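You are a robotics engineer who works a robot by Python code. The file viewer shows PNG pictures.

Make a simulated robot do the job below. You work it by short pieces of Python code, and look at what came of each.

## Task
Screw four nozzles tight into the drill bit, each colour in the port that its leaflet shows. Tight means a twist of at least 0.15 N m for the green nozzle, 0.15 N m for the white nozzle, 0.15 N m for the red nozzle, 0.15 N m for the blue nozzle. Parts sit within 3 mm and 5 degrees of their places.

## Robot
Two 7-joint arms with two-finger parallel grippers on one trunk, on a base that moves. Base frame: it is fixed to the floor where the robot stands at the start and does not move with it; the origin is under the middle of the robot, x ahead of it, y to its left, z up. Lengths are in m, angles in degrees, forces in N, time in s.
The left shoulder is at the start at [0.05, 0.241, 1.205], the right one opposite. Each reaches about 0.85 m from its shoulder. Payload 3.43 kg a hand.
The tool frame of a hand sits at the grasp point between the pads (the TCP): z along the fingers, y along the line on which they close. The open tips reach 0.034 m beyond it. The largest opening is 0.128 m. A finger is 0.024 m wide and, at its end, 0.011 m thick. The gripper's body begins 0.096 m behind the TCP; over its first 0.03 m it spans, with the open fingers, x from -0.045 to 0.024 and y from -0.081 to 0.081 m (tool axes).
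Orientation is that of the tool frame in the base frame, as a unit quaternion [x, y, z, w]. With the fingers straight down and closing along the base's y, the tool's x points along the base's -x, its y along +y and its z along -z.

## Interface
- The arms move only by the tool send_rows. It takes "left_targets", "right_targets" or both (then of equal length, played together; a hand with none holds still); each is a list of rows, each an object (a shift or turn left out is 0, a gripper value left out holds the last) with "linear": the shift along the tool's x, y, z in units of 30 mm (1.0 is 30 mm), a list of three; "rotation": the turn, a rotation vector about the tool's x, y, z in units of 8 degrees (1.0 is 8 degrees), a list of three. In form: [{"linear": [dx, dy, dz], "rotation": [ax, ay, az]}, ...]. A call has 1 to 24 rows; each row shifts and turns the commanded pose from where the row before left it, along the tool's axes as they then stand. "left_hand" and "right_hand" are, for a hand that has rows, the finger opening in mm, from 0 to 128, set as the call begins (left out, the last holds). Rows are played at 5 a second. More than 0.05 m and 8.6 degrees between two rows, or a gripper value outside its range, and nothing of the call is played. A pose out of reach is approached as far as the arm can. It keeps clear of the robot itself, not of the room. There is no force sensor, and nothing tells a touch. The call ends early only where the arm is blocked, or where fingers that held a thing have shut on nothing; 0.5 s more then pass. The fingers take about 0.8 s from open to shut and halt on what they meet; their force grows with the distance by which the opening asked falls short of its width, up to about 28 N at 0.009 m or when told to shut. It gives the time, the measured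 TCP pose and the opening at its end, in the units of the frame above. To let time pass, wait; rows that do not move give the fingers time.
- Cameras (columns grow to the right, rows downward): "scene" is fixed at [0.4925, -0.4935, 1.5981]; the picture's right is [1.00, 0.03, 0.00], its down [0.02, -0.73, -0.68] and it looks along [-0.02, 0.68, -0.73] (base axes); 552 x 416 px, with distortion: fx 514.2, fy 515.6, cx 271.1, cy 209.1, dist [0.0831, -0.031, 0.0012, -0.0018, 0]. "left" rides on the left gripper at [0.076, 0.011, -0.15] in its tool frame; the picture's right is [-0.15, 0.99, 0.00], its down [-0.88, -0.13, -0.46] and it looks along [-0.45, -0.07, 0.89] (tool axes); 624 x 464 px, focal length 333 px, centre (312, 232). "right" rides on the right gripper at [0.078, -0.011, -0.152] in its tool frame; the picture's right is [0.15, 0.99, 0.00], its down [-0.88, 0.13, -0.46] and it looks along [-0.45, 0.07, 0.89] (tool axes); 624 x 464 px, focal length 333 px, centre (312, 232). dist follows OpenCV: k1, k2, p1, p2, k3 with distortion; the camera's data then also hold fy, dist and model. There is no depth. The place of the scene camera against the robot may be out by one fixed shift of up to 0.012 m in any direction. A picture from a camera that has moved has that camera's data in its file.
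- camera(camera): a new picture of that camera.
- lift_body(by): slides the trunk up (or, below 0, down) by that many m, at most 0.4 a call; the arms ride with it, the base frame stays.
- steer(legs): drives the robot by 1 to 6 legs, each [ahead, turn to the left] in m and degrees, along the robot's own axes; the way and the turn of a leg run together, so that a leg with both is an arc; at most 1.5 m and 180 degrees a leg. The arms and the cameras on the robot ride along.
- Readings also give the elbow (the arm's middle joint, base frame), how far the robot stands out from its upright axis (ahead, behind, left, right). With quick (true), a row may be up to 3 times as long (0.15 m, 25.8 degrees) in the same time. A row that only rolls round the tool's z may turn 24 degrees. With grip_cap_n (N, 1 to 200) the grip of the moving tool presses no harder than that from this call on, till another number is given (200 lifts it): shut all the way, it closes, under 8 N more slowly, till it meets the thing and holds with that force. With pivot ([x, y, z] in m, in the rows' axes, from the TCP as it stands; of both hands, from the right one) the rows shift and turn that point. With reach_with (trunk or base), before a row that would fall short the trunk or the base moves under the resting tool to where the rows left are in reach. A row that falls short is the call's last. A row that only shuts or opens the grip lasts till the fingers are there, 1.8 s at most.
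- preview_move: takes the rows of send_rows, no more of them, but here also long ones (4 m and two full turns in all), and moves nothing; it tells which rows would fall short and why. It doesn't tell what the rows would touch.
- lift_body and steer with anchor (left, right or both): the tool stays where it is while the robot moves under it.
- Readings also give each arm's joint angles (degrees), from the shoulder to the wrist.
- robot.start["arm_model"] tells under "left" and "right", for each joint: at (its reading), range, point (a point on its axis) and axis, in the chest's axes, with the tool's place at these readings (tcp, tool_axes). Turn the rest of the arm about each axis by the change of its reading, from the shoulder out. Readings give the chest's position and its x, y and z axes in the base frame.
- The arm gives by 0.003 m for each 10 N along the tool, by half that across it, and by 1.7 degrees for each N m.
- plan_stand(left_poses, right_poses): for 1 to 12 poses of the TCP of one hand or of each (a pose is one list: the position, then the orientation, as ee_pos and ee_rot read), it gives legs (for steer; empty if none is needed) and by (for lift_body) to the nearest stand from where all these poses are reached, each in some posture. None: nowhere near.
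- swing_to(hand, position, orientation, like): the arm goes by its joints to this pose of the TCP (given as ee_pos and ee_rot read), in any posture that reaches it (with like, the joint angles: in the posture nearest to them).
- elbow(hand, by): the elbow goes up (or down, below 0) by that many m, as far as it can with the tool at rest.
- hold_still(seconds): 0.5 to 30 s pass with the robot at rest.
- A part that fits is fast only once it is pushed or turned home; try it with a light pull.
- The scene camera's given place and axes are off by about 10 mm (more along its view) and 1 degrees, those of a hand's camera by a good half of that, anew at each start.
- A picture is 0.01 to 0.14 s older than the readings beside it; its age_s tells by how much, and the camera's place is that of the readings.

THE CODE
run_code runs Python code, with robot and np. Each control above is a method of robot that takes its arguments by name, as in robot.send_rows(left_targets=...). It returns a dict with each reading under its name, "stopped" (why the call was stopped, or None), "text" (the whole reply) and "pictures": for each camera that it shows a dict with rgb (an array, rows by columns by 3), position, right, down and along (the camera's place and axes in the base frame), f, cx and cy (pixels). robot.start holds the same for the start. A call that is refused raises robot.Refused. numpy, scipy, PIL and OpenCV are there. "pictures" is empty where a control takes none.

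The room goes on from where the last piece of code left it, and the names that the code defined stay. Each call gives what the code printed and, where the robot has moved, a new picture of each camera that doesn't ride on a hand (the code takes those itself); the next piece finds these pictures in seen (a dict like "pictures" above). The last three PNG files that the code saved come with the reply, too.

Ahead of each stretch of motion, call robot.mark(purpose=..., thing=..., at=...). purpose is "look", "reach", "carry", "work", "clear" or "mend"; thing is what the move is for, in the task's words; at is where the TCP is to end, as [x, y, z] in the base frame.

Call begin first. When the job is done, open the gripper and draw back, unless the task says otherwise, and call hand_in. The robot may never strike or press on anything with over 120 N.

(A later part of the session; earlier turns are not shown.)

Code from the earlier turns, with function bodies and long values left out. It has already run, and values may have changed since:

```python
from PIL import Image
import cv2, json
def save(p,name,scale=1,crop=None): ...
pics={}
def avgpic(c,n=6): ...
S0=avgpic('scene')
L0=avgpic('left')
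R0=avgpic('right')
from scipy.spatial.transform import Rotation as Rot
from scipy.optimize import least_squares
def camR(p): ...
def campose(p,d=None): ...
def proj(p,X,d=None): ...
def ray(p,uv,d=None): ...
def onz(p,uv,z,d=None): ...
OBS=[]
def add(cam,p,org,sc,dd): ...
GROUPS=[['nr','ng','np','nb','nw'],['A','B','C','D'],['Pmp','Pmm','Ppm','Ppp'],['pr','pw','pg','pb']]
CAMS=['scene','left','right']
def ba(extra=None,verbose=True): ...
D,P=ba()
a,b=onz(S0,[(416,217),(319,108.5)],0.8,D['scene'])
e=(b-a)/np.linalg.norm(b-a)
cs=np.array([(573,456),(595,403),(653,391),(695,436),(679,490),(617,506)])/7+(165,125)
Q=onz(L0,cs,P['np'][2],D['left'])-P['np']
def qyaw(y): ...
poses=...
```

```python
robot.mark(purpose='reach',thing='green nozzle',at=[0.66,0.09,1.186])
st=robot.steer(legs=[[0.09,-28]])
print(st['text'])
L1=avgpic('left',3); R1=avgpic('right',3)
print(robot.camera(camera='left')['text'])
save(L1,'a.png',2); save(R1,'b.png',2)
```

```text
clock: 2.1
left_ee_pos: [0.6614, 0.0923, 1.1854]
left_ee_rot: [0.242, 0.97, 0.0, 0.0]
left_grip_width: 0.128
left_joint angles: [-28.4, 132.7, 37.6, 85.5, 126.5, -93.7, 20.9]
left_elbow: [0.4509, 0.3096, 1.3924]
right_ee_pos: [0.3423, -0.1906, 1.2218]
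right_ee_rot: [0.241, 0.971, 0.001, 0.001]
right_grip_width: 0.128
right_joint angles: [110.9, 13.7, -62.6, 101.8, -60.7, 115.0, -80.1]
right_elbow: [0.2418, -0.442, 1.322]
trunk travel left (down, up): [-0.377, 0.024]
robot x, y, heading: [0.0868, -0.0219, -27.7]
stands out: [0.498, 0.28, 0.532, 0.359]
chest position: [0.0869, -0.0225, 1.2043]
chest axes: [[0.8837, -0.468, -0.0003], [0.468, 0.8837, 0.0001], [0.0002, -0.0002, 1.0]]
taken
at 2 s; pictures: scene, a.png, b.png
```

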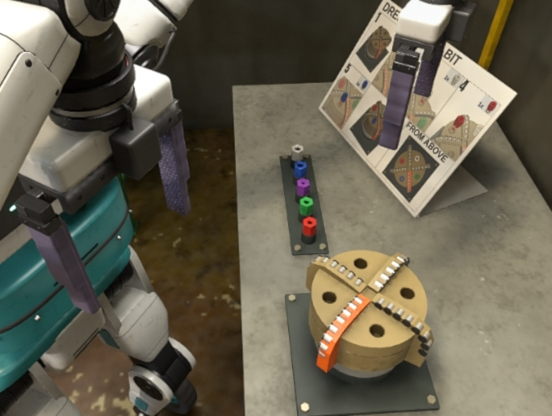

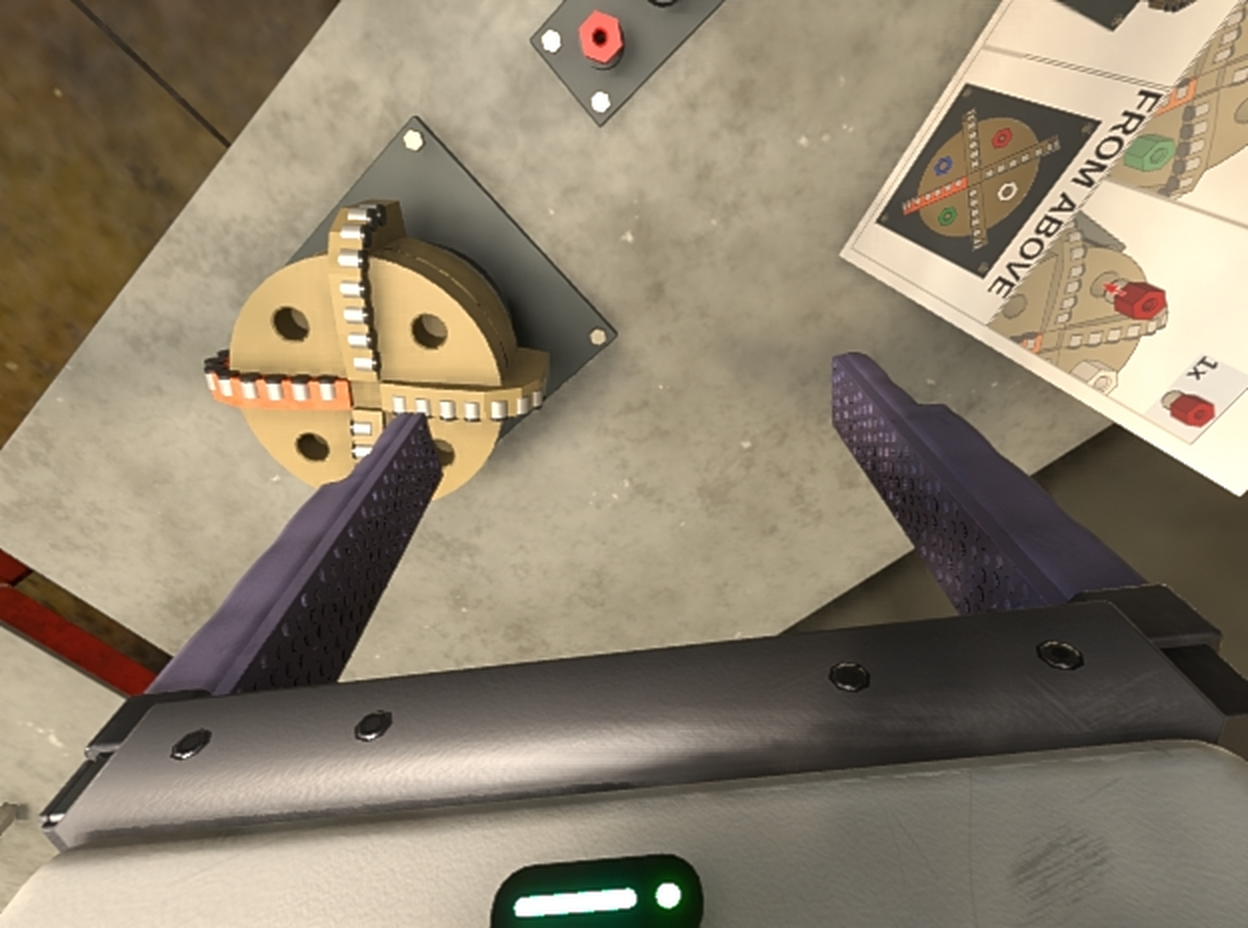

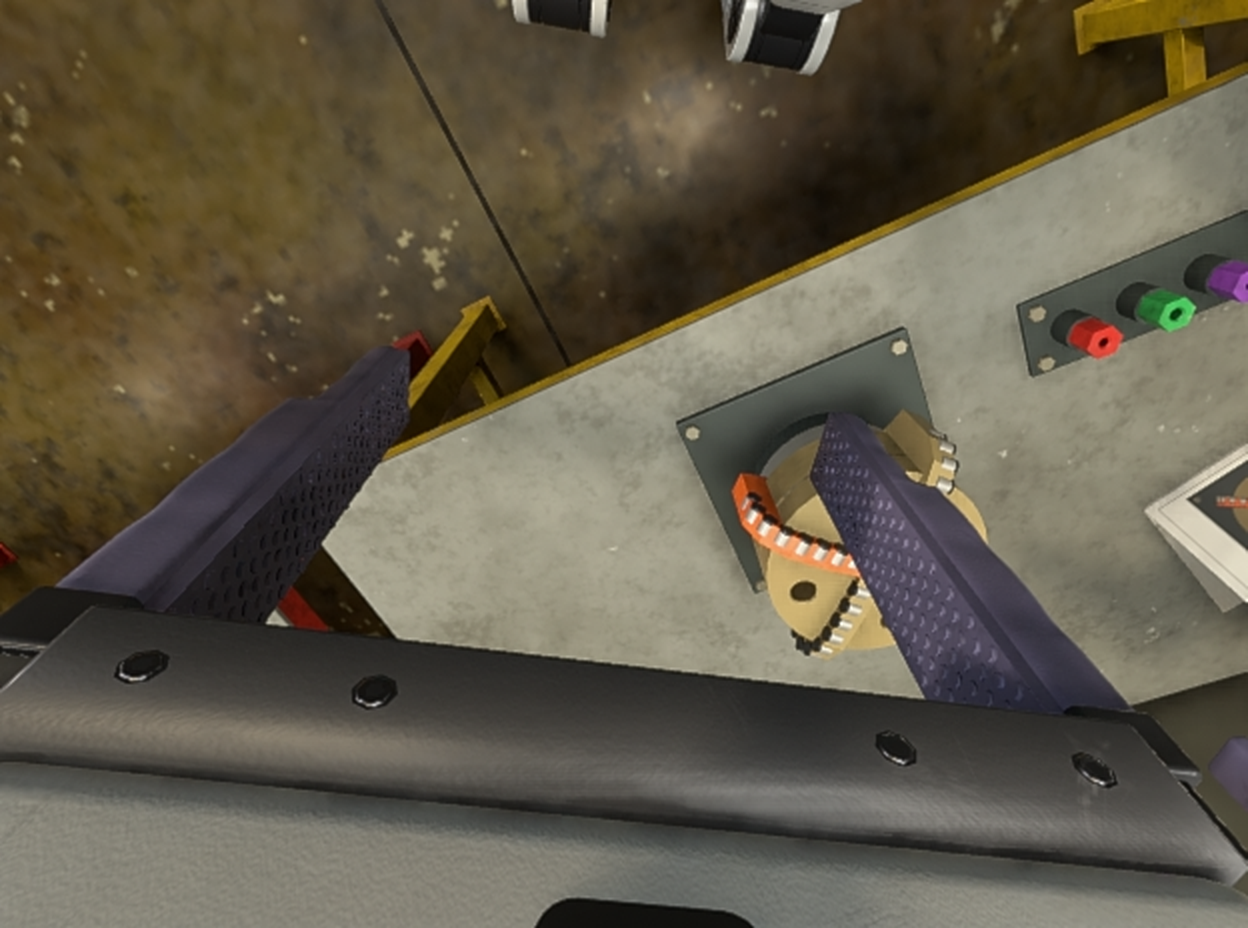

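```python
from scipy.ndimage import map_coordinates, gaussian_filter1d
def samp(p,X,d):
    uv=proj(p,X,d)-0.5
    im=p['rgb'].astype(np.float32)
    return np.stack([map_coordinates(im[...,c],[uv[:,1],uv[:,0]],order=3,mode='nearest') for c in range(3)],1)
def ortho(p,C,d,half=0.025,n=250):
    g=(np.arange(n)+0.5)/n*2*half-half
    xx,yy=np.meshgrid(g,-g); X=np.c_[xx.ravel()+C[0],yy.ravel()+C[1],np.full(n*n,C[2])]
    return np.clip(samp(p,X,d),0,255).reshape(n,n,3).astype(np.uint8)
def fitcircle(p,C,d,r0,sign=1,it=3,w=0.004):
    C=np.array(C,float); th=np.linspace(0,2*np.pi,48,endpoint=False); r=r0
    for k in range(it):
        rs=np.linspace(max(r-w,0.0005),r+w,61)
        X=C+np.stack([np.outer(np.cos(th),rs),np.outer(np.sin(th),rs),np.zeros((48,61))],-1)
        I=samp(p,X.reshape(-1,3),d).reshape(48,61,3)@[0.3,0.59,0.11]
        G=sign*gaussian_filter1d(I,2,axis=1,order=1)
        j=G.argmax(1); Q=X[np.arange(48),j,:2]
        s=least_squares(lambda x:np.hypot(*(Q-x[:2]).T)-x[2],[C[0],C[1],r],loss='soft_l1',f_scale=0.0002,x_scale=0.001,gtol=1e-15)
        C[:2]=s.x[:2]; r=s.x[2]; w=max(w*0.6,0.0018)
    return C,r,np.sqrt(np.mean(s.fun**2))
RAD=dict(nr=0.004,ng=0.005,np=0.0035,nb=0.0065,nw=0.0055)
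def detect(cam,p,keys,store=True,init={}):
    tiles=[]
    for k in keys:
        r0=RAD.get(k,0.0105 if k[0]=='p' else 0.0055); sg=1 if k[0] in 'np' else -1
        C0=P[k] if k not in init else onz(p,init[k],P[k][2],D[cam])[0]
        C,r,e=fitcircle(p,C0,D[cam],r0,sg)
        uv=proj(p,C,D[cam])[0]
        print(cam,k,'uv',uv.round(2),'shift mm',((C-P[k])*1000)[:2].round(2),'r %.2f e %.2f'%(r*1000,e*1000))
        t=ortho(p,C,D[cam],0.02,200).copy(); cv2.circle(t,(1592,1592),int(r/0.0002*16),(0,255,255),1,cv2.LINE_AA,4); cv2.putText(t,k,(3,15),0,0.5,(255,255,0)); tiles.append(t)
        if store:
            OBS[:]=[o for o in OBS if not (o[1] is p and o[2]==k)]; OBS.append((cam,p,k,uv))
    return tiles
def sheet(tiles,name,nc=7):
    tiles=list(tiles); nc=min(nc,len(tiles))
    while len(tiles)%nc: tiles.append(np.zeros_like(tiles[0]))
    save(np.vstack([np.hstack(tiles[i:i+nc]) for i in range(0,len(tiles),nc)]),name)
add('left',L1,(0,0),2,dict(nr=(600,37),A=(551,41),D=(600,102),Pmp=(413,140),Ppp=(597,337),pb=(290,323),pr=(429,330),pg=(312,447)))
add('right',R1,(0,0),2,dict(nr=(1103,342),ng=(1176,313),A=(1038,314),D=(1047,364),Pmp=(899,348),Pmm=(692,433),pg=(803,590)))
D,P=ba(verbose=False)
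T=[]
T+=detect('left',L1,['nr','A','D','Pmp','Ppp','pb','pr','pg'])
T+=detect('right',R1,['nr','ng','A','D','Pmp','Pmm','pg'])
T+=detect('left',L0,['nr','ng','np','nb','nw','A','B','C','pr','pw'])
T+=detect('right',R0,['Pmm','Pmp','A','D','nr','ng','nw','pb','pr'])
T+=detect('scene',S0,['nw','nb','np','ng','nr','pr','pw','pg','pb'])
sheet(T,'a.png')
D,P=ba()
for c,p,k,uv in OBS:
    e=proj(p,P[k],D[c])[0]-uv
    if np.abs(e).max()>0.5: print(c,k,e)
```

```text
left nr uv [299.58  18.66] shift mm [-0.1 -0.6] r 4.43 e 0.30
left A uv [275.69  20.56] shift mm [ 0.17 -0.12] r 6.31 e 0.26
left D uv [300.25  51.09] shift mm [ 0.17 -0.07] r 6.30 e 0.24
left Pmp uv [206.58  70.16] shift mm [ 0.13 -0.26] r 6.35 e 0.26
left Ppp uv [299.07 168.56] shift mm [0.79 0.28] r 6.13 e 0.22
left pb uv [145.81 162.11] shift mm [0.97 0.04] r 10.36 e 0.45
left pr uv [214.83 165.78] shift mm [ 1.04 -0.14] r 10.72 e 0.45
left pg uv [156.61 223.58] shift mm [ 0.86 -0.19] r 10.33 e 0.48
right nr uv [551.75 171.23] shift mm [0.42 0.15] r 3.57 e 0.20
right ng uv [587.84 157.16] shift mm [0.69 0.25] r 4.54 e 0.30
right A uv [518.91 157.21] shift mm [0.51 0.27] r 6.43 e 0.55
right D uv [523.54 182.03] shift mm [0.32 0.53] r 6.13 e 0.50
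right Pmp uv [449.81 173.76] shift mm [0.37 0.5 ] r 6.21 e 0.32
right Pmm uv [346.31 216.77] shift mm [0.71 0.49] r 6.20 e 0.27
right pg uv [401.67 295.76] shift mm [0.65 0.53] r 10.13 e 0.26
left nr uv [190.46 204.4 ] shift mm [-0.13  0.35] r 3.80 e 0.38
left ng uv [222.68 196.63] shift mm [-0.09  0.56] r 4.41 e 0.18
left np uv [255.28 188.69] shift mm [-0.23  0.2 ] r 2.97 e 0.54
left nb uv [288.78 180.7 ] shift mm [-0.04 -0.4 ] r 6.56 e 0.53
left nw uv [323.51 172.45] shift mm [0.25 0.33] r 5.25 e 0.22
left A uv [179.5  184.93] shift mm [0.19 0.47] r 6.17 e 0.22
left B uv [334.44 146.33] shift mm [-0.03  0.85] r 6.07 e 0.21
left C uv [340.69 175.3 ] shift mm [-0.24  0.04] r 6.20 e 0.28
left pr uv [ 65.9  290.65] shift mm [0.23 0.11] r 10.00 e 0.30
left pw uv [ 54.2  326.91] shift mm [0.1  0.26] r 10.12 e 0.61
right Pmm uv [211.31 228.45] shift mm [0.14 0.45] r 6.18 e 0.22
right Pmp uv [314.31 233.25] shift mm [0.36 0.31] r 6.29 e 0.21
right A uv [373.03 245.46] shift mm [0.69 0.06] r 6.16 e 0.21
right D uv [369.85 266.47] shift mm [0.2  0.27] r 6.15 e 0.26
right nr uv [388.02 268.68] shift mm [ 0.56 -0.25] r 3.75 e 0.40
right ng uv [416.81 269.95] shift mm [ 0.77 -0.58] r 4.37 e 0.32
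right nw uv [502.63 273.65] shift mm [ 1.06 -0.62] r 5.09 e 0.61
right pb uv [251.81 294.68] shift mm [0.33 0.57] r 10.05 e 0.38
right pr uv [287.93 324.01] shift mm [-0.02 -0.01] r 10.09 e 0.43
scene nw uv [297.54 149.07] shift mm [ 0.26 -0.84] r 4.71 e 0.48
scene nb uv [300.41 165.58] shift mm [ 0.36 -1.06] r 5.72 e 0.43
scene np uv [303.19 183.28] shift mm [-0.08 -0.65] r 2.63 e 0.13
scene ng uv [306.44 202.3 ] shift mm [ 0.09 -0.71] r 4.25 e 0.45
scene nr uv [309.86 222.66] shift mm [-0.01 -0.38] r 3.69 e 0.24
scene pr uv [360.61 263.68] shift mm [-0.1  -0.57] r 10.19 e 0.24
scene pw uv [407.38 293.47] shift mm [-0.23 -0.46] r 10.12 e 0.26
scene pg uv [377.07 330.91] shift mm [ 0.21 -0.31] r 10.24 e 0.13
scene pb uv [329.42 297.65] shift mm [ 0.32 -0.13] r 10.26 e 0.21
cost 18.625488835513735 n 145
scene [-8.674  17.6713 -9.3108] [0.0094 0.4887 0.209 ] +- [3.7203 3.2426 3.538 ] [0.1448 0.2288 0.2328]
left [ 2.6306 -2.1479 -7.1252] [-0.3614 -0.4026  0.0387] +- [3.3068 2.6596 2.7921] [0.1684 0.1665 0.1909]
right [ 1.415  -3.191   2.6524] [-0.0421  0.1867  0.0015] +- [1.8696 2.1999 2.5772] [0.1544 0.1763 0.1846]
A [0.5269 0.1273 0.8007] [3.2425 2.5902 4.2707]
B [0.5017 0.3966 0.8006] [3.6217 3.8278 4.2774]
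C [0.5517 0.4017 0.8007] [3.9185 3.9435 4.2766]
D [0.5763 0.1321 0.8007] [3.5153 2.7478 4.2748]
Pmm [ 0.533  -0.1873  0.8055] [3.0542 1.9128 4.3344]
Pmp [0.5147 0.0081 0.8054] [3.048  2.1421 4.3206]
Ppm [ 0.7281 -0.1696  0.8054] [4.2984 2.669  4.3318]
Ppp [0.7104 0.0267 0.8054] [4.2577 2.7857 4.3306]
nb [0.5338 0.3192 0.844 ] [3.5863 3.4275 4.0284]
ng [0.5442 0.2096 0.844 ] [3.4155 2.9362 4.0252]
np [0.5387 0.2645 0.844 ] [3.5081 3.178  4.0274]
nr [0.5491 0.1543 0.844 ] [3.3351 2.7267 4.0238]
nw [0.5288 0.3743 0.844 ] [3.6591 3.7024 4.0293]
pb [ 0.564  -0.0861  0.9489] [3.066  2.0609 3.5905]
pg [ 0.6275 -0.1386  0.9489] [3.4088 2.2232 3.5835]
pr [ 0.6167 -0.0224  0.9488] [3.3964 2.334  3.5822]
pw [ 0.68   -0.0753  0.9489] [3.7424 2.5014 3.5831]
at 2 s; pictures: a.png
```

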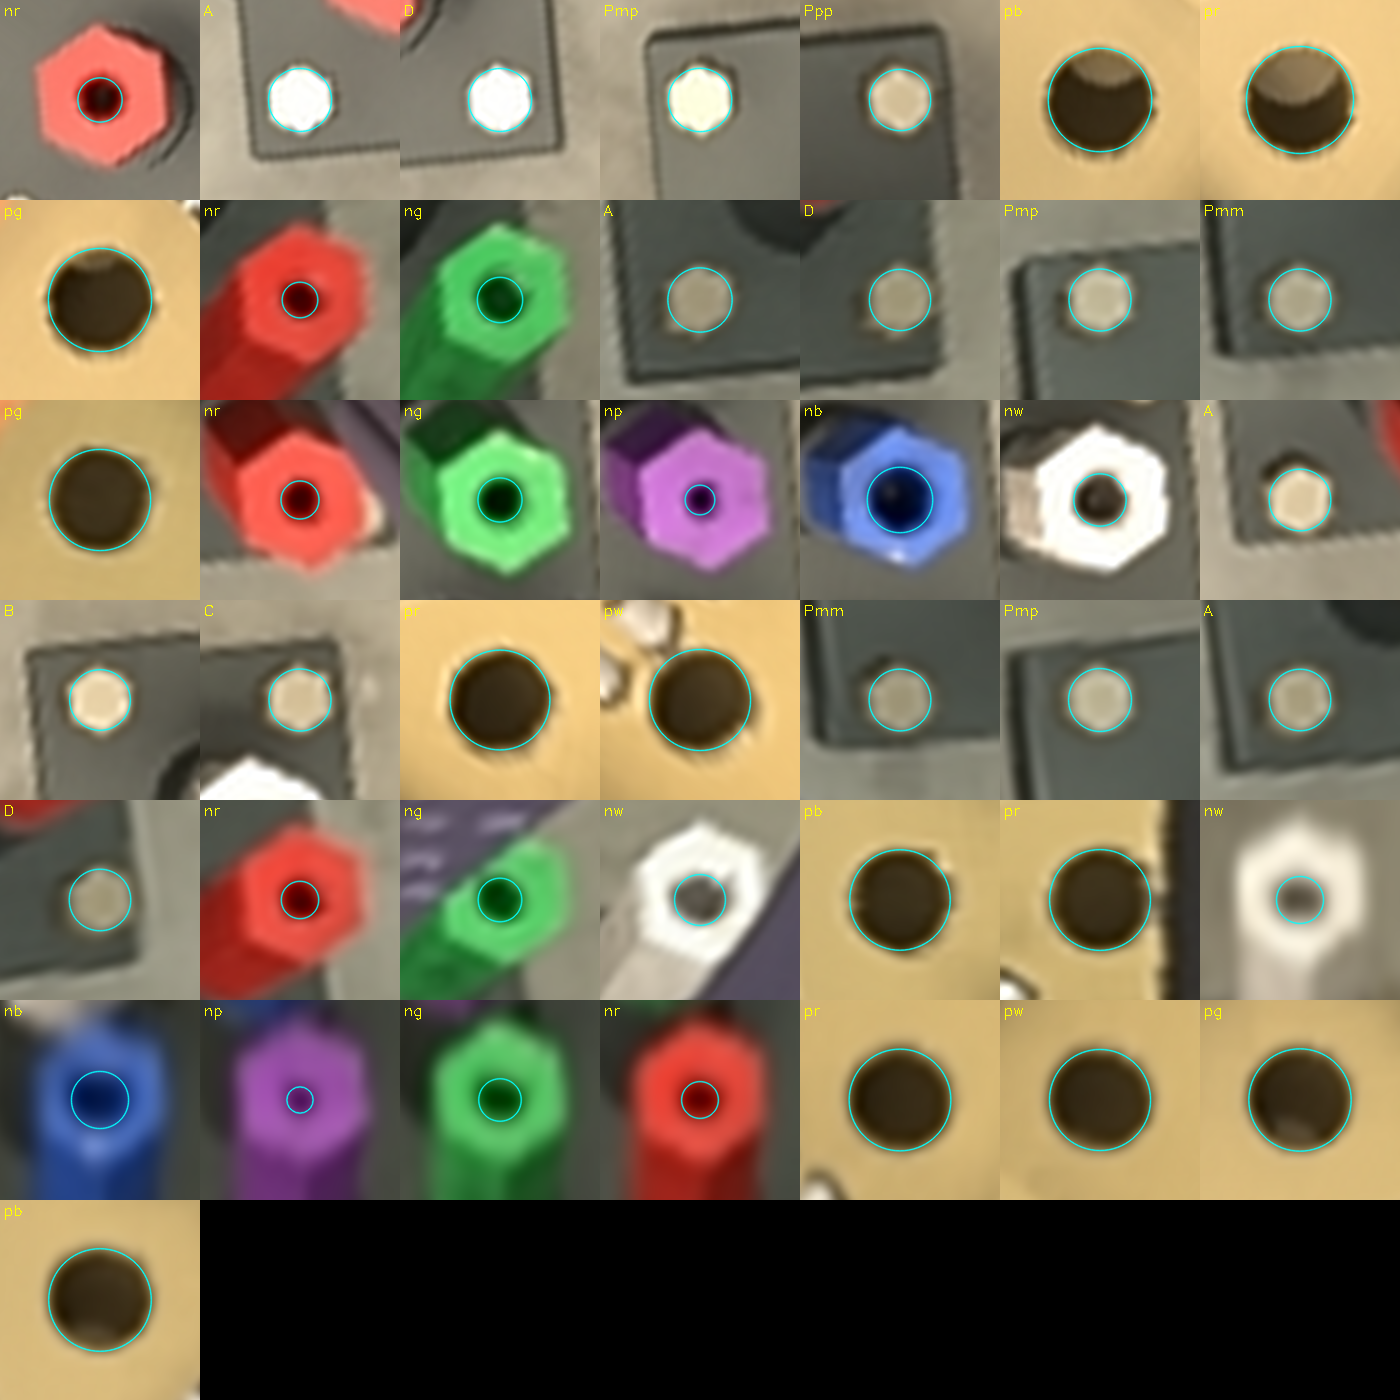

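```python
def pose(s): return np.array(s['left_ee_pos']),Rot.from_quat(s['left_ee_rot'])
def yawof(R):
    y=R.as_matrix()[:,1]; return np.degrees(np.arctan2(-y[0],y[1]))
def tilt(R): return np.degrees(R.as_matrix()[:2,2])
cp,cR=pose(st)   # commanded pose as I track it
def mkrows(ps,Rs,p0=None,R0_=None):
    p=cp if p0 is None else p0; R=cR if R0_ is None else R0_; rows=[]
    for q,Q in zip(ps,Rs):
        rows.append(dict(linear=[float(v) for v in (R.inv().apply(q-p)/0.03).round(7)],rotation=[float(v) for v in (np.degrees((R.inv()*Q).as_rotvec())/8).round(7)])); p,R=q,Q
    return rows
def prof(n):
    v=np.minimum(1,np.minimum(np.arange(1,n+1),np.arange(n,0,-1))/2.5); return np.cumsum(v)/v.sum()
def line(p1,R1_,n=None,step=0.03):
    p1=np.array(p1,float); rv=(cR.inv()*R1_).as_rotvec()
    if n is None:
        n=1
        while max(np.diff(np.r_[0,prof(n)]))*max(np.linalg.norm(p1-cp)/step,np.degrees(np.linalg.norm(rv))/8.4)>1: n+=1
    s=prof(n); return [cp+(p1-cp)*a for a in s],[cR*Rot.from_rotvec(rv*a) for a in s]
LOG=[]
def show(s):
    p,R=pose(s); dy=(yawof(R)-yawof(cR)+180)%360-180
    print('t',s['clock'],'pos',p,'err mm',((p-cp)*1000).round(1),'yaw %.1f (err %.2f)'%(yawof(R),dy),'tilt',tilt(R).round(2),'grip',s['left_grip_width'],'q',s['left_joint angles'],'stop',s['stopped'])
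def play(ps,Rs,**kw):
    global cp,cR,st
    st=robot.send_rows(left_targets=mkrows(ps,Rs),**kw)
    cp,cR=np.array(ps[-1]),Rs[-1]; LOG.append((cp,cR,{k:v for k,v in st.items() if k!='pictures'})); show(st)
    if st['stopped']: print(st['text'])
    return st
ps,Rs=line([P['ng'][0],P['ng'][1],0.925],qyaw(95.4))
print(len(ps)); print(robot.preview_move(left_targets=mkrows(ps,Rs))['text'])
for k in 'gwrb':
    n=P['n'+k];q=P['p'+k]
    w=[np.r_[n[:2],0.925],np.r_[n[:2],0.86],np.r_[n[:2],1.05],np.r_[q[:2],1.05],np.r_[q[:2],0.99]]
    print(k,robot.preview_move(left_targets=mkrows(w,[qyaw(95.4)]*5)))
```

```text
17
every row is in reach
g {'stopped': None, 'text': 'left hand would fall short: row 4, 5 (row 4: joint 1, 2, 7 at its end (1 is at the shoulder); short by 0.041 m and 0.0 degrees; another posture of the arm reaches the last pose; with reach_with the robot looks for a place from which the rows are in reach)', 'left hand would fall short': 'row 4, 5 (row 4: joint 1, 2, 7 at its end (1 is at the shoulder); short by 0.041 m and 0.0 degrees; another posture of the arm reaches the last pose; with reach_with the robot looks for a place from which the rows are in reach)', 'pictures': {}}
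w {'stopped': None, 'text': 'left hand would fall short: row 5 (row 5: joint 1, 2 at its end (1 is at the shoulder); short by 0.032 m and 0.0 degrees; another posture of the arm reaches the last pose; with reach_with the robot looks for a place from which the rows are in reach)', 'left hand would fall short': 'row 5 (row 5: joint 1, 2 at its end (1 is at the shoulder); short by 0.032 m and 0.0 degrees; another posture of the arm reaches the last pose; with reach_with the robot looks for a place from which the rows are in reach)', 'pictures': {}}
r {'stopped': None, 'text': 'every row is in reach', 'every row is in reach': '', 'pictures': {}}
b {'stopped': None, 'text': 'left hand would fall short: row 4, 5 (row 4: joint 2, 7 at its end (1 is at the shoulder); short by 0.034 m and 0.0 degrees; another posture of the arm reaches the last pose; with reach_with the robot looks for a place from which the rows are in reach)', 'left hand would fall short': 'row 4, 5 (row 4: joint 2, 7 at its end (1 is at the shoulder); short by 0.034 m and 0.0 degrees; another posture of the arm reaches the last pose; with reach_with the robot looks for a place from which the rows are in reach)', 'pictures': {}}
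at 2 s; pictures: scene
```

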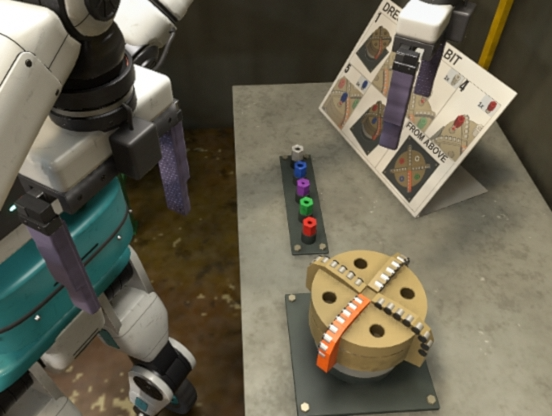

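```python
AM=robot.start['arm_model']['left']; q_at=np.array(AM['at']); LIM=np.array(AM['range']); PT=np.array(AM['point']); AX=np.array(AM['axis']); AX/=np.linalg.norm(AX,axis=1)[:,None]
def fk(q,s=None,allp=False):
    s=s or st
    R=np.eye(3); t=np.zeros(3); pts=[]
    for i in range(7):
        pts.append(R@PT[i]+t)
        Ri=Rot.from_rotvec(AX[i]*np.radians(q[i]-q_at[i])).as_matrix(); t=R@(PT[i]-Ri@PT[i])+t; R=R@Ri
    Rc=np.array(s['chest axes']).T; tc=np.array(s['chest position'])
    p=Rc@(R@AM['tcp']+t)+tc; Rt=Rc@R@np.array(AM['tool_axes']).T
    if allp: return p,Rt,np.array(pts)@Rc.T+tc
    return p,Rt
print(fk(st['left_joint angles']))
def ik(p,yaw,q0,elz=None):
    Rt=qyaw(yaw)
    def r(q):
        a,R,pts=fk(q,allp=True)
        out=np.r_[(a-p)*1000,np.degrees((Rt.inv()*Rot.from_matrix(R)).as_rotvec())*3,(q-q0)*0.003]
        if elz is not None: out=np.r_[out,(pts[3][2]-elz)*50]
        return out
    s=least_squares(r,q0); return s.x,np.linalg.norm(s.fun[:6])
for name,q0,zs in [('flip',np.array(st['left_joint angles']),(1.25,1.3,1.35,1.4)),('norm',np.array([80,50,-80,90,90,-90,100.]),(1.15,1.2,1.25,1.3))]:
  for k,z in [('ng',0.86),('nw',0.86),('nr',1.03),('pg',0.99),('pw',0.99),('pb',0.99),('pr',0.99)]:
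    for e in zs:
        q,er=ik(np.r_[P[k][:2],z],95,q0,e); print(name,k,e,q.round(0),round(er,2),'margin',np.minimum(q-LIM[:,0],LIM[:,1]-q)[:6].min().round(0))
```

```text
(array([0.66  , 0.0921, 1.1846]), array([[-0.8843,  0.4669, -0.0006],
       [ 0.4669,  0.8843,  0.0002],
       [ 0.0007, -0.0001, -1.    ]]))
flip ng 1.25 [ -4. 100. -25. 124.  82. -60. 157.] 0.0 margin 20.0
flip ng 1.3 [-20. 112. -17. 124.  87. -47. 159.] 0.0 margin 20.0
flip ng 1.35 [-29. 126. -17. 124.  95. -32. 158.] 0.0 margin 20.0
flip ng 1.4 [-43. 154. -25. 124. 181.  -7.  86.] 0.02 margin -17.0
flip nw 1.25 [ 65. 115. -96. 113.  88. -59. 121.] 0.0 margin 31.0
flip nw 1.3 [ 36. 115. -78. 113.  96. -47. 121.] 0.0 margin 31.0
flip nw 1.35 [  4. 121. -61. 113. 112. -31. 114.] 0.0 margin 26.0
flip nw 1.4 [-29. 135. -52. 113. 179. -15.  60.] 0.04 margin -15.0
flip nr 1.25 [-15.  98.  24. 126. 102. -92. 162.] 0.0 margin 18.0
flip nr 1.3 [ -3. 108.   7. 126. 106. -82. 160.] 0.0 margin 18.0
flip nr 1.35 [ -2. 118.  -0. 126. 112. -72. 156.] 0.0 margin 18.0
flip nr 1.4 [ -3. 130.  -6. 126. 120. -62. 150.] 0.0 margin 17.0
flip pg 1.25 [-80. 152.  78.  81. 100. -85. 174.] 0.0 margin -14.0
flip pg 1.3 [-69. 156.  60.  81. 113. -74. 171.] 0.0 margin -9.0
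flip pg 1.35 [-58. 164.  41.  81. 131. -63. 163.] 0.0 margin -17.0
flip pg 1.4 [-47. 187.   8.  81. 179. -51. 134.] 0.01 margin -40.0
flip pw 1.25 [-79. 144.  76.  78. 100. -85. 163.] 0.0 margin -13.0
flip pw 1.3 [-67. 148.  56.  78. 114. -74. 160.] 0.0 margin -1.0
flip pw 1.35 [-57. 157.  34.  78. 134. -63. 152.] 0.0 margin -10.0
flip pw 1.4 [-49. 181.   1.  78. 180. -53. 124.] 0.03 margin -34.0
flip pb 1.25 [-79. 140.  80. 104.  98. -85. 186.] 0.0 margin -13.0
flip pb 1.3 [-66. 144.  64. 104. 106. -75. 183.] 0.0 margin -0.0
flip pb 1.35 [-55. 150.  48. 104. 116. -64. 179.] 0.0 margin -3.0
flip pb 1.4 [-45. 160.  33. 104. 132. -52. 169.] 0.0 margin -13.0
flip pr 1.25 [-76. 130.  76. 101.  98. -85. 173.] 0.0 margin -10.0
flip pr 1.3 [-63. 135.  57. 101. 107. -75. 171.] 0.0 margin 3.0
flip pr 1.35 [-51. 142.  40. 101. 118. -64. 166.] 0.0 margin 5.0
flip pr 1.4 [-43. 154.  23. 101. 135. -52. 156.] 0.0 margin -7.0
norm ng 1.15 [ 140.  102. -157.  124.   73.  -81.  152.] 0.0 margin -10.0
norm ng 1.2 [  80.   94. -104.  124.   77.  -71.  155.] 0.0 margin 20.0
norm ng 1.25 [ -4. 100. -26. 124.  82. -60. 157.] 0.0 margin 20.0
norm ng 1.3 [-20. 112. -17. 124.  87. -47. 159.] 0.0 margin 20.0
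norm nw 1.15 [ 108.  122. -120.  113.   76.  -81.  118.] 0.0 margin 25.0
norm nw 1.2 [  89.  117. -110.  113.   82.  -70.  120.] 0.0 margin 30.0
norm nw 1.25 [ 65. 115. -96. 113.  88. -59. 121.] 0.0 margin 31.0
norm nw 1.3 [ 36. 115. -78. 113.  96. -47. 121.] 0.0 margin 31.0
norm nr 1.15 [  31.   77.  -12.  126.   92. -113.  165.] 0.0 margin 2.0
norm nr 1.2 [  68.   86.  -54.  126.   97. -102.  164.] 0.0 margin 13.0
norm nr 1.25 [-15.  98.  24. 126. 102. -92. 162.] 0.0 margin 18.0
norm nr 1.3 [ -3. 108.   7. 126. 106. -82. 160.] 0.0 margin 18.0
norm pg 1.15 [  77.   26.  -66.   81.   75. -106.  173.] 0.0 margin 9.0
norm pg 1.2 [ 89.  29. -84.  81.  88. -95. 175.] 0.0 margin 20.0
norm pg 1.25 [ 100.   28. -102.   81.  100.  -85.  174.] 0.0 margin 30.0
norm pg 1.3 [ 111.   24. -120.   81.  113.  -74.  171.] 0.0 margin 27.0
norm pw 1.15 [  76.   34.  -63.   78.   74. -106.  162.] 0.0 margin 9.0
norm pw 1.2 [ 89.  37. -84.  78.  88. -95. 164.] 0.0 margin 20.0
norm pw 1.25 [ 101.   36. -104.   78.  100.  -85.  163.] 0.0 margin 30.0
norm pw 1.3 [ 113.   32. -124.   78.  114.  -74.  160.] 0.0 margin 23.0
norm pb 1.15 [  76.   38.  -68.  104.   82. -105.  186.] 0.0 margin 10.0
norm pb 1.2 [ 89.  40. -84. 104.  90. -95. 186.] 0.0 margin 20.0
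norm pb 1.25 [ 101.   40. -100.  104.   98.  -85.  186.] 0.0 margin 30.0
norm pb 1.3 [ 114.   36. -116.  104.  106.  -75.  183.] 0.0 margin 31.0
norm pr 1.15 [  74.   47.  -64.  101.   82. -105.  173.] 0.0 margin 10.0
norm pr 1.2 [ 88.  50. -84. 101.  90. -95. 174.] 0.0 margin 20.0
norm pr 1.25 [ 103.   50. -104.  101.   98.  -85.  173.] 0.0 margin 30.0
norm pr 1.3 [ 117.   46. -123.  101.  107.  -75.  171.] 0.0 margin 24.0
at 2 s; pictures: none, as the robot has not moved
```

```python
tgt=np.r_[P['ng'][:2],0.95]
qT,er=ik(tgt,95.4,np.array([88,92,-100,124,80,-85,155.])); print(qT,er)
q0=np.array(st['left_joint angles'])
for a in np.linspace(0,1,11):
    p,R,pts=fk(q0+(qT-q0)*a,allp=True); print(round(a,1),p,'z',R[:,2].round(2),'elbow',pts[3].round(3),'wrist',pts[5].round(3))
```

```text
[ 91.9855  98.1761 -95.7237 127.9344  87.4613 -87.1871 153.1433] 3.703338144146787e-05
0.0 [0.66   0.0921 1.1846] z [-0.  0. -1.] elbow [0.451 0.306 1.39 ] wrist [0.66  0.092 1.421]
0.1 [0.663  0.1633 1.1857] z [ 0.06  0.06 -1.  ] elbow [0.42  0.34  1.394] wrist [0.65  0.148 1.421]
0.2 [0.655  0.2266 1.1759] z [ 0.07  0.1  -0.99] elbow [0.39  0.372 1.387] wrist [0.637 0.202 1.41 ]
0.3 [0.6397 0.2763 1.1542] z [ 0.07  0.12 -0.99] elbow [0.365 0.4   1.371] wrist [0.624 0.248 1.388]
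0.4 [0.6212 0.3089 1.1227] z [ 0.05  0.11 -0.99] elbow [0.345 0.424 1.347] wrist [0.61  0.283 1.357]
0.5 [0.603  0.323  1.0854] z [ 0.02  0.09 -1.  ] elbow [0.332 0.442 1.319] wrist [0.598 0.302 1.32 ]
0.6 [0.587  0.3196 1.0471] z [-0.    0.06 -1.  ] elbow [0.327 0.454 1.289] wrist [0.588 0.305 1.283]
0.7 [0.5738 0.3019 1.0122] z [-0.02  0.03 -1.  ] elbow [0.329 0.461 1.26 ] wrist [0.579 0.294 1.248]
0.8 [0.5628 0.2743 0.9837] z [-0.03  0.01 -1.  ] elbow [0.337 0.462 1.235] wrist [0.569 0.271 1.22 ]
0.9 [0.5532 0.2419 0.963 ] z [-0.02  0.   -1.  ] elbow [0.351 0.459 1.215] wrist [0.558 0.242 1.199]
1.0 [0.5442 0.2096 0.95  ] z [ 0. -0. -1.] elbow [0.367 0.452 1.202] wrist [0.544 0.21  1.186]
at 2 s; pictures: none, as the robot has not moved
```

```python
robot.mark(purpose='reach',thing='green nozzle',at=[float(v) for v in tgt])
st=robot.swing_to(hand='left',position=[float(v) for v in tgt],orientation=[float(v) for v in qyaw(95.4).as_quat()],like=[float(v) for v in qT])
cp,cR=tgt.copy(),qyaw(95.4); show(st); print(st['text'])
L2=avgpic('left',3); save(L2,'a.png',2); st2=st
```

```text
t 6.5 pos [0.5452 0.2087 0.9498] err mm [ 1.  -0.9 -0.2] yaw 95.3 (err -0.13) tilt [ 0. -0.] grip 0.128 q [85.3, 98.1, -89.8, 128.2, 87.7, -86.1, 153.4] stop None
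clock: 6.5
left_ee_pos: [0.5452, 0.2087, 0.9498]
left_ee_rot: [0.739, -0.674, 0.0, 0.0]
left_grip_width: 0.128
left_joint angles: [85.3, 98.1, -89.8, 128.2, 87.7, -86.1, 153.4]
left_elbow: [0.3684, 0.4513, 1.2079]
right_ee_pos: [0.3421, -0.1904, 1.222]
right_ee_rot: [0.241, 0.971, 0.001, 0.001]
right_grip_width: 0.128
right_joint angles: [110.9, 13.7, -62.5, 101.9, -60.7, 115.0, -80.1]
right_elbow: [0.2418, -0.442, 1.322]
trunk travel left (down, up): [-0.377, 0.024]
robot x, y, heading: [0.087, -0.0219, -27.7]
stands out: [0.396, 0.28, 0.611, 0.359]
chest position: [0.0868, -0.0223, 1.2042]
chest axes: [[0.8836, -0.4683, 0.0001], [0.4683, 0.8836, 0.0], [-0.0001, 0.0, 1.0]]
at 6 s; pictures: scene, a.png
```

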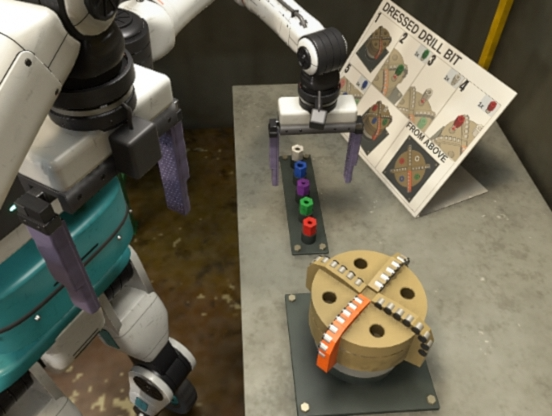

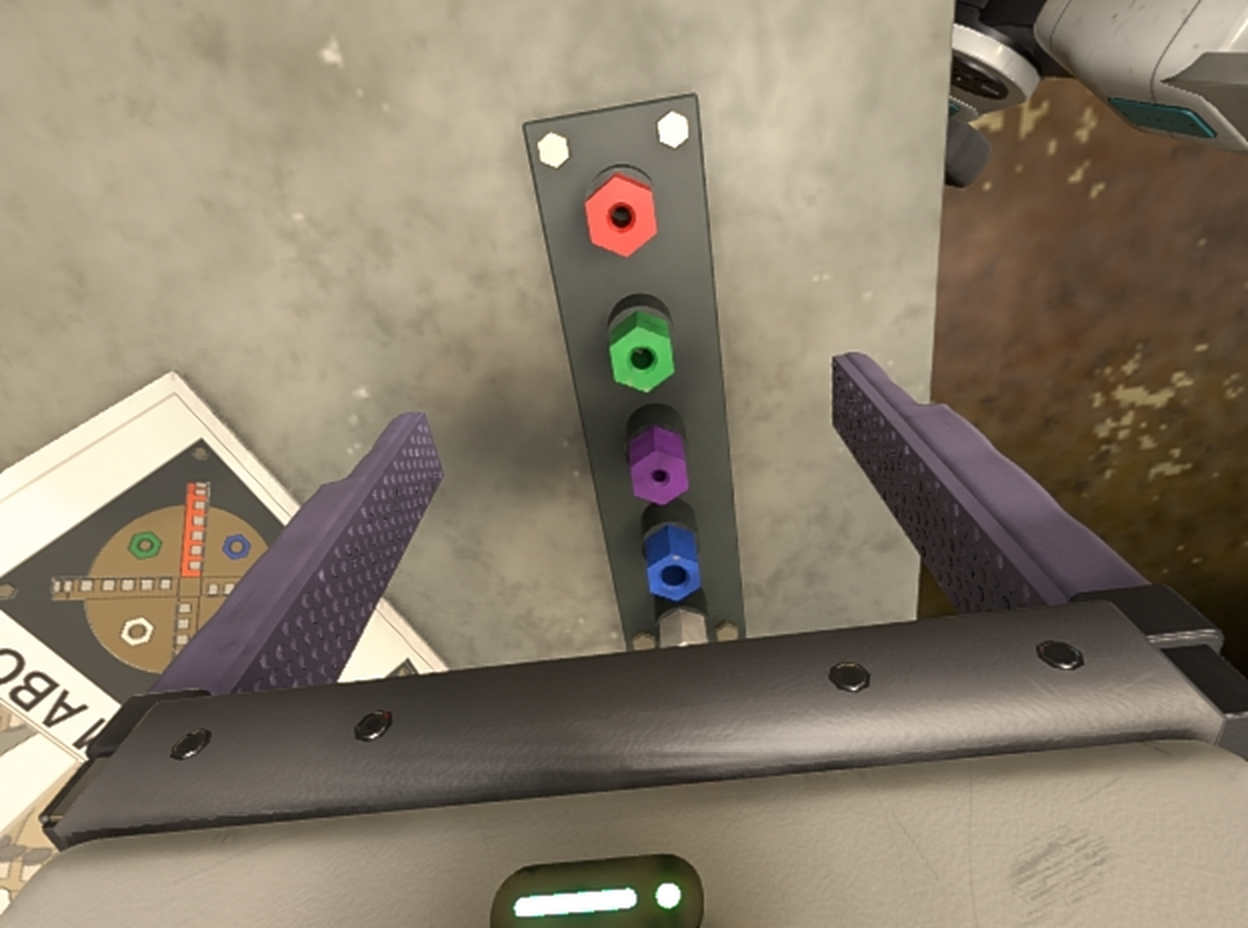

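```python
T=detect('left',L2,['nr','ng','np','nb','A','D'],init=dict(nr=(311,108),ng=(321,179),np=(330,238),nb=(337,287.5),A=(337,64.5),D=(276.5,75)))
sheet(T,'a.png')
D,P=ba()
for c,p,k,uv in OBS:
    e=proj(p,P[k],D[c])[0]-uv
    if np.abs(e).max()>0.5: print(c,k,e)
def overlay(p,d,lines,crop,sc,name=None):
    im=np.array(Image.fromarray(p['rgb']).crop(crop).resize((int((crop[2]-crop[0])*sc),int((crop[3]-crop[1])*sc)),Image.BICUBIC))
    for Ln in lines:
        uv=(proj(p,np.array(Ln),d)-crop[:2])*sc-0.5
        cv2.polylines(im,[(uv*16).round().astype(np.int32)],False,(0,255,255),1,cv2.LINE_AA,4)
    if name: save(im,name)
    return im
def fingers(s,w=None):
    p,R=pose(s); w=s['left_grip_width'] if w is None else w; out=[]
    for sg in (-1,1):
        y=sg*w/2
        out.append(p+R.apply([[0.012,y,0],[0.012,y,0.034],[-0.012,y,0.034],[-0.012,y,0]]))
    return out
overlay(L2,D['left'],fingers(st),(150,140,490,290),4,'b.png')
S2=avgpic('scene',3)
overlay(S2,D['scene'],fingers(st),(250,90,390,260),7,'c.png');
```

```text
left nr uv [311.17 107.57] shift mm [-6.74  3.06] r 4.62 e 0.43
left ng uv [321.   179.28] shift mm [-6.62  3.2 ] r 4.68 e 0.47
left np uv [329.86 237.91] shift mm [-6.68  2.98] r 3.26 e 0.47
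left nb uv [336.92 287.81] shift mm [-6.78  3.33] r 6.21 e 0.33
left A uv [336.65  64.85] shift mm [-6.49  3.6 ] r 6.18 e 0.24
left D uv [276.67  75.11] shift mm [-6.27  3.62] r 6.13 e 0.27
cost 21.57461389714414 n 157
scene [-10.8525  16.6077  -5.9814] [0.0217 0.4092 0.1067] +- [2.9289 2.9453 2.6395] [0.1437 0.1702 0.1703]
left [-0.7345 -4.555  -9.2713] [-0.3353 -0.2519 -0.0343] +- [0.8105 1.5137 2.4786] [0.1404 0.0899 0.0659]
right [ 1.1031 -4.978   2.1755] [-0.0513  0.2887 -0.1229] +- [1.602  1.9466 2.4692] [0.1469 0.145  0.0674]
A [0.5231 0.1273 0.8034] [0.3913 0.299  2.7936]
B [0.4975 0.395  0.8033] [0.6557 0.5627 2.8035]
C [0.5473 0.4002 0.8033] [0.7735 0.6426 2.8031]
D [0.5724 0.1322 0.8033] [0.3985 0.3191 2.7991]
Pmm [ 0.5299 -0.1858  0.8082] [0.5237 0.5013 2.8166]
Pmp [0.5112 0.0085 0.8081] [0.4448 0.3734 2.8081]
Ppm [ 0.7239 -0.1678  0.8082] [1.0809 0.8727 2.8195]
Ppp [0.7061 0.0274 0.8081] [0.7359 0.603  2.819 ]
nb [0.5295 0.3178 0.8466] [0.4737 0.4665 2.7585]
ng [0.5401 0.2088 0.8466] [0.4221 0.3866 2.7568]
np [0.5346 0.2632 0.8466] [0.4551 0.4342 2.7583]
nr [0.545  0.1538 0.8467] [0.373  0.3469 2.7555]
nw [0.5245 0.3727 0.8466] [0.5865 0.5207 2.7623]
pb [ 0.5604 -0.0852  0.951 ] [0.3547 0.4328 2.7388]
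pg [ 0.6237 -0.1373  0.9511] [0.4068 0.4996 2.7422]
pr [ 0.6127 -0.0218  0.951 ] [0.3585 0.4406 2.7406]
pw [ 0.6758 -0.0742  0.951 ] [0.5456 0.6691 2.7462]
at 6 s; pictures: a.png, b.png, c.png
```

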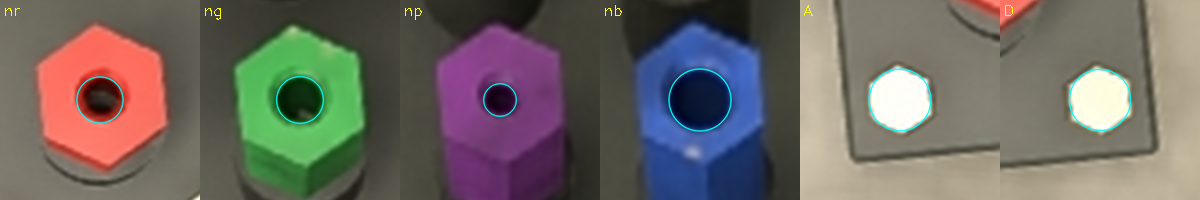

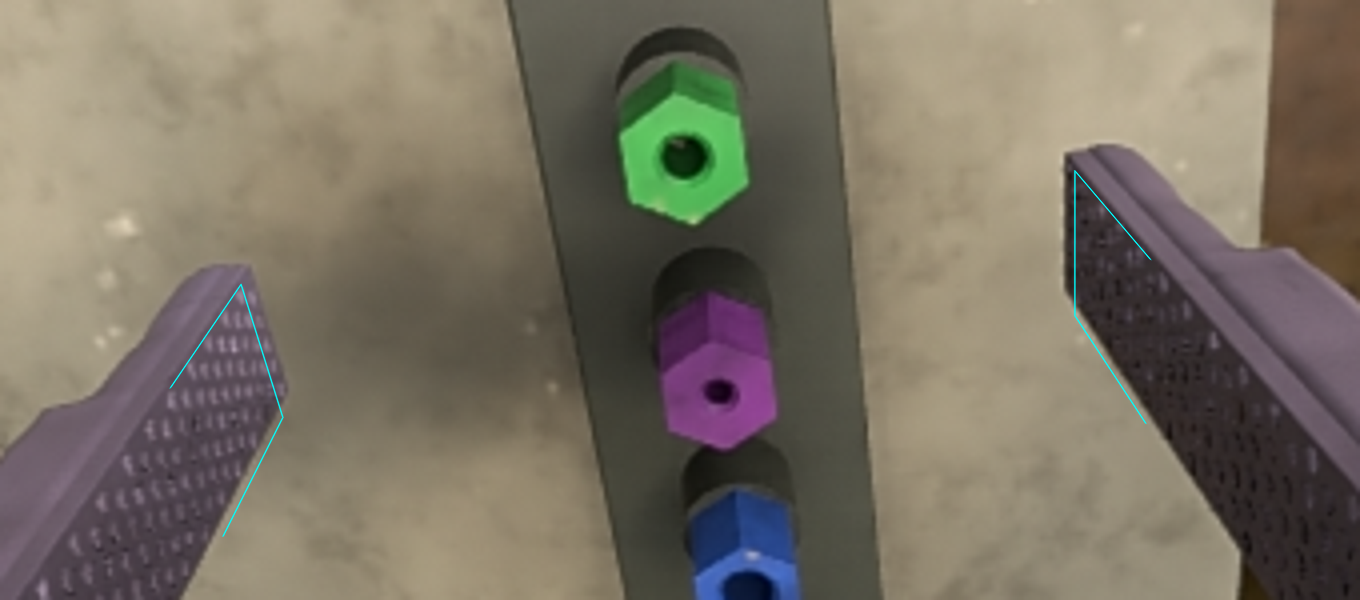

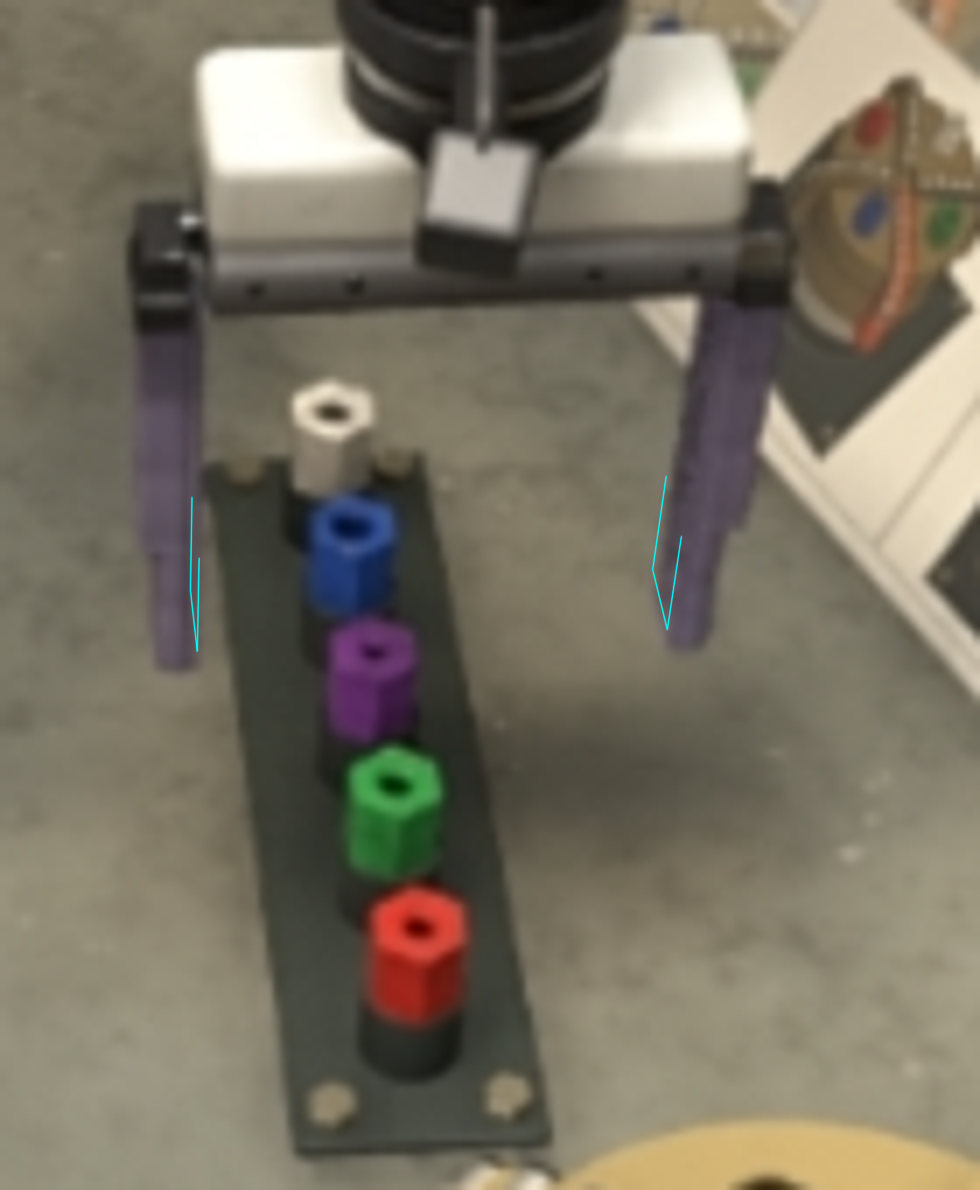

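```python
# nominal mount, from the picture data and readings
def toolpose(p):
    R=camR(p)@Rm.T; return np.array(p['position'])-R@tm,R
ms=[(L0,robot.start),(L2,st2)]
tm=np.mean([pose(s)[1].inv().apply(p['position']-pose(s)[0]) for p,s in ms],0)
Rm=Rot.from_matrix([pose(s)[1].as_matrix().T@camR(p) for p,s in ms]).mean().as_matrix()
print([pose(s)[1].inv().apply(p['position']-pose(s)[0]) for p,s in ms])
FO=[]
for tp,uv in [((0.012,-0.064,0.034),(250,266)),((-0.012,-0.064,0.034),(289,392)),((0.012,0.064,0.034),(1065,153)),((-0.012,0.064,0.034),(1064,291))]:
    t,R=toolpose(L2); FO.append(('left',L2,t+R@tp,np.array((150,140))+np.array(uv)/4))
for tp,uv in [((0.012,0.064,0.034),(197,670)),((0.012,-0.064,0.034),(669,651))]:
    t,R=toolpose(L2); FO.append(('scene',S2,t+R@tp,np.array((250,90))+np.array(uv)/7))
def extra(D,P):
    return np.concatenate([(proj(p,X,D[c])[0]-uv)/0.7 for c,p,X,uv in FO])
D,P=ba(extra); print(extra(D,P)*0.7)
def hexl(C,yaw,h,af=0.024):
    r=af/np.sqrt(3); a=np.radians(yaw+np.arange(7)*60); top=C+np.c_[r*np.cos(a),r*np.sin(a),0*a]
    return [top,top-[0,0,h]]
def circ(C,r):
    a=np.linspace(0,2*np.pi,41); return np.array(C)+np.c_[r*np.cos(a),r*np.sin(a),0*a]
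ln=fingers(st)+hexl(P['ng'],95.4,0.026)+hexl(P['np'],95.4,0.026)+hexl(P['nr'],95.4,0.026)
overlay(L2,D['left'],ln,(190,70,440,270),5,'b.png')
overlay(S2,D['scene'],ln,(250,130,390,260),7,'c.png')
# blade height: inner corners of the orange blade and cutters
def tri(obs):
    A=np.zeros((3,3));b=np.zeros(3)
    for c,p,uv in obs:
        t,v=ray(p,uv,D[c]); v=v[0]/np.linalg.norm(v[0]); M=np.eye(3)-np.outer(v,v); A+=M;b+=M@t
    return np.linalg.solve(A,b)
for a,b in [((492,852),(328,391)),((462,884),(301,390)),((432,916),(275,388)),((400,952),(249,386)),((367,993),(226,384)),((594,773),(400,406)),((650,703),(448,408)),((674,674),(471,409))]:
    X=tri([('scene',S0,np.array((260,130))+np.array(a)/5),('left',L1,np.array(b)/2)]); print(X,X[2]-P['pg'][2])
Cb=np.mean([P[k] for k in GROUPS[3]],0)
im=ortho(L1,Cb+[0,0,0.015],D['left'],0.12,800).copy()
for k in GROUPS[3]:
    c=((P[k]-Cb)[:2]*[1,-1]/0.0003+400).round().astype(int); cv2.circle(im,tuple(int(v) for v in c),100,(0,255,255),1)
save(im,'a.png')
```

```text
[array([ 0.0759,  0.0105, -0.1493]), array([ 0.0771,  0.0111, -0.149 ])]
cost 26.9526575145206 n 169
scene [-9.9453 13.0123 -9.7884] [0.0479 0.3431 0.0969] +- [2.5192 2.4589 1.9241] [0.1351 0.1411 0.1588]
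left [ -0.0879  -1.319  -14.1329] [-0.2272 -0.3086 -0.0799] +- [0.3869 0.3823 0.5576] [0.0696 0.0579 0.0448]
right [ 0.9557 -2.5731 -2.9267] [-0.0662  0.3174 -0.1542] +- [1.556  1.6611 0.9644] [0.1435 0.1401 0.0572]
A [0.5228 0.1274 0.8092] [0.2526 0.2385 0.8246]
B [0.497  0.395  0.8092] [0.4853 0.5349 0.8437]
C [0.5467 0.4002 0.8092] [0.5912 0.6223 0.8448]
D [0.5721 0.1324 0.8092] [0.2658 0.2547 0.8362]
Pmm [ 0.5298 -0.1856  0.8142] [0.4892 0.4753 0.9819]
Pmp [0.5109 0.0086 0.8141] [0.3516 0.3407 0.9602]
Ppm [ 0.7236 -0.1675  0.8141] [1.0182 0.8552 0.9912]
Ppp [0.7057 0.0277 0.8141] [0.6288 0.5328 0.9881]
nb [0.5291 0.3178 0.8524] [0.3192 0.4388 0.7313]
ng [0.5398 0.209  0.8524] [0.2686 0.3108 0.7356]
np [0.5342 0.2632 0.8524] [0.3003 0.388  0.7338]
nr [0.5447 0.154  0.8525] [0.2343 0.2519 0.7364]
nw [0.5241 0.3728 0.8524] [0.4573 0.4931 0.7433]
pb [ 0.5605 -0.0851  0.9567] [0.3397 0.4045 0.8642]
pg [ 0.6238 -0.1371  0.9567] [0.393  0.441  0.8672]
pr [ 0.6127 -0.0216  0.9567] [0.345  0.3833 0.8647]
pw [ 0.6757 -0.0739  0.9567] [0.5396 0.5995 0.8784]
[-0.0374 -0.4994  0.4039  0.8162 -0.1489 -0.6582  0.3326  0.5403 -0.0523  0.0043 -0.5859 -0.5259]
[ 0.6018 -0.0943  0.9658] 0.009064630844389354
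[ 0.5918 -0.1063  0.9674] 0.010637851172929258
[ 0.5819 -0.1175  0.9683] 0.011608718947299312
[ 0.5719 -0.1293  0.9684] 0.011708921523906124
[ 0.5624 -0.141   0.9664] 0.00961992658262334
[ 0.6348 -0.0659  0.9655] 0.008745994539740454
[ 0.6536 -0.0417  0.9679] 0.01111476419622548
[ 0.6624 -0.0306  0.9679] 0.011159613957316794
at 6 s; pictures: b.png, c.png, a.png
```

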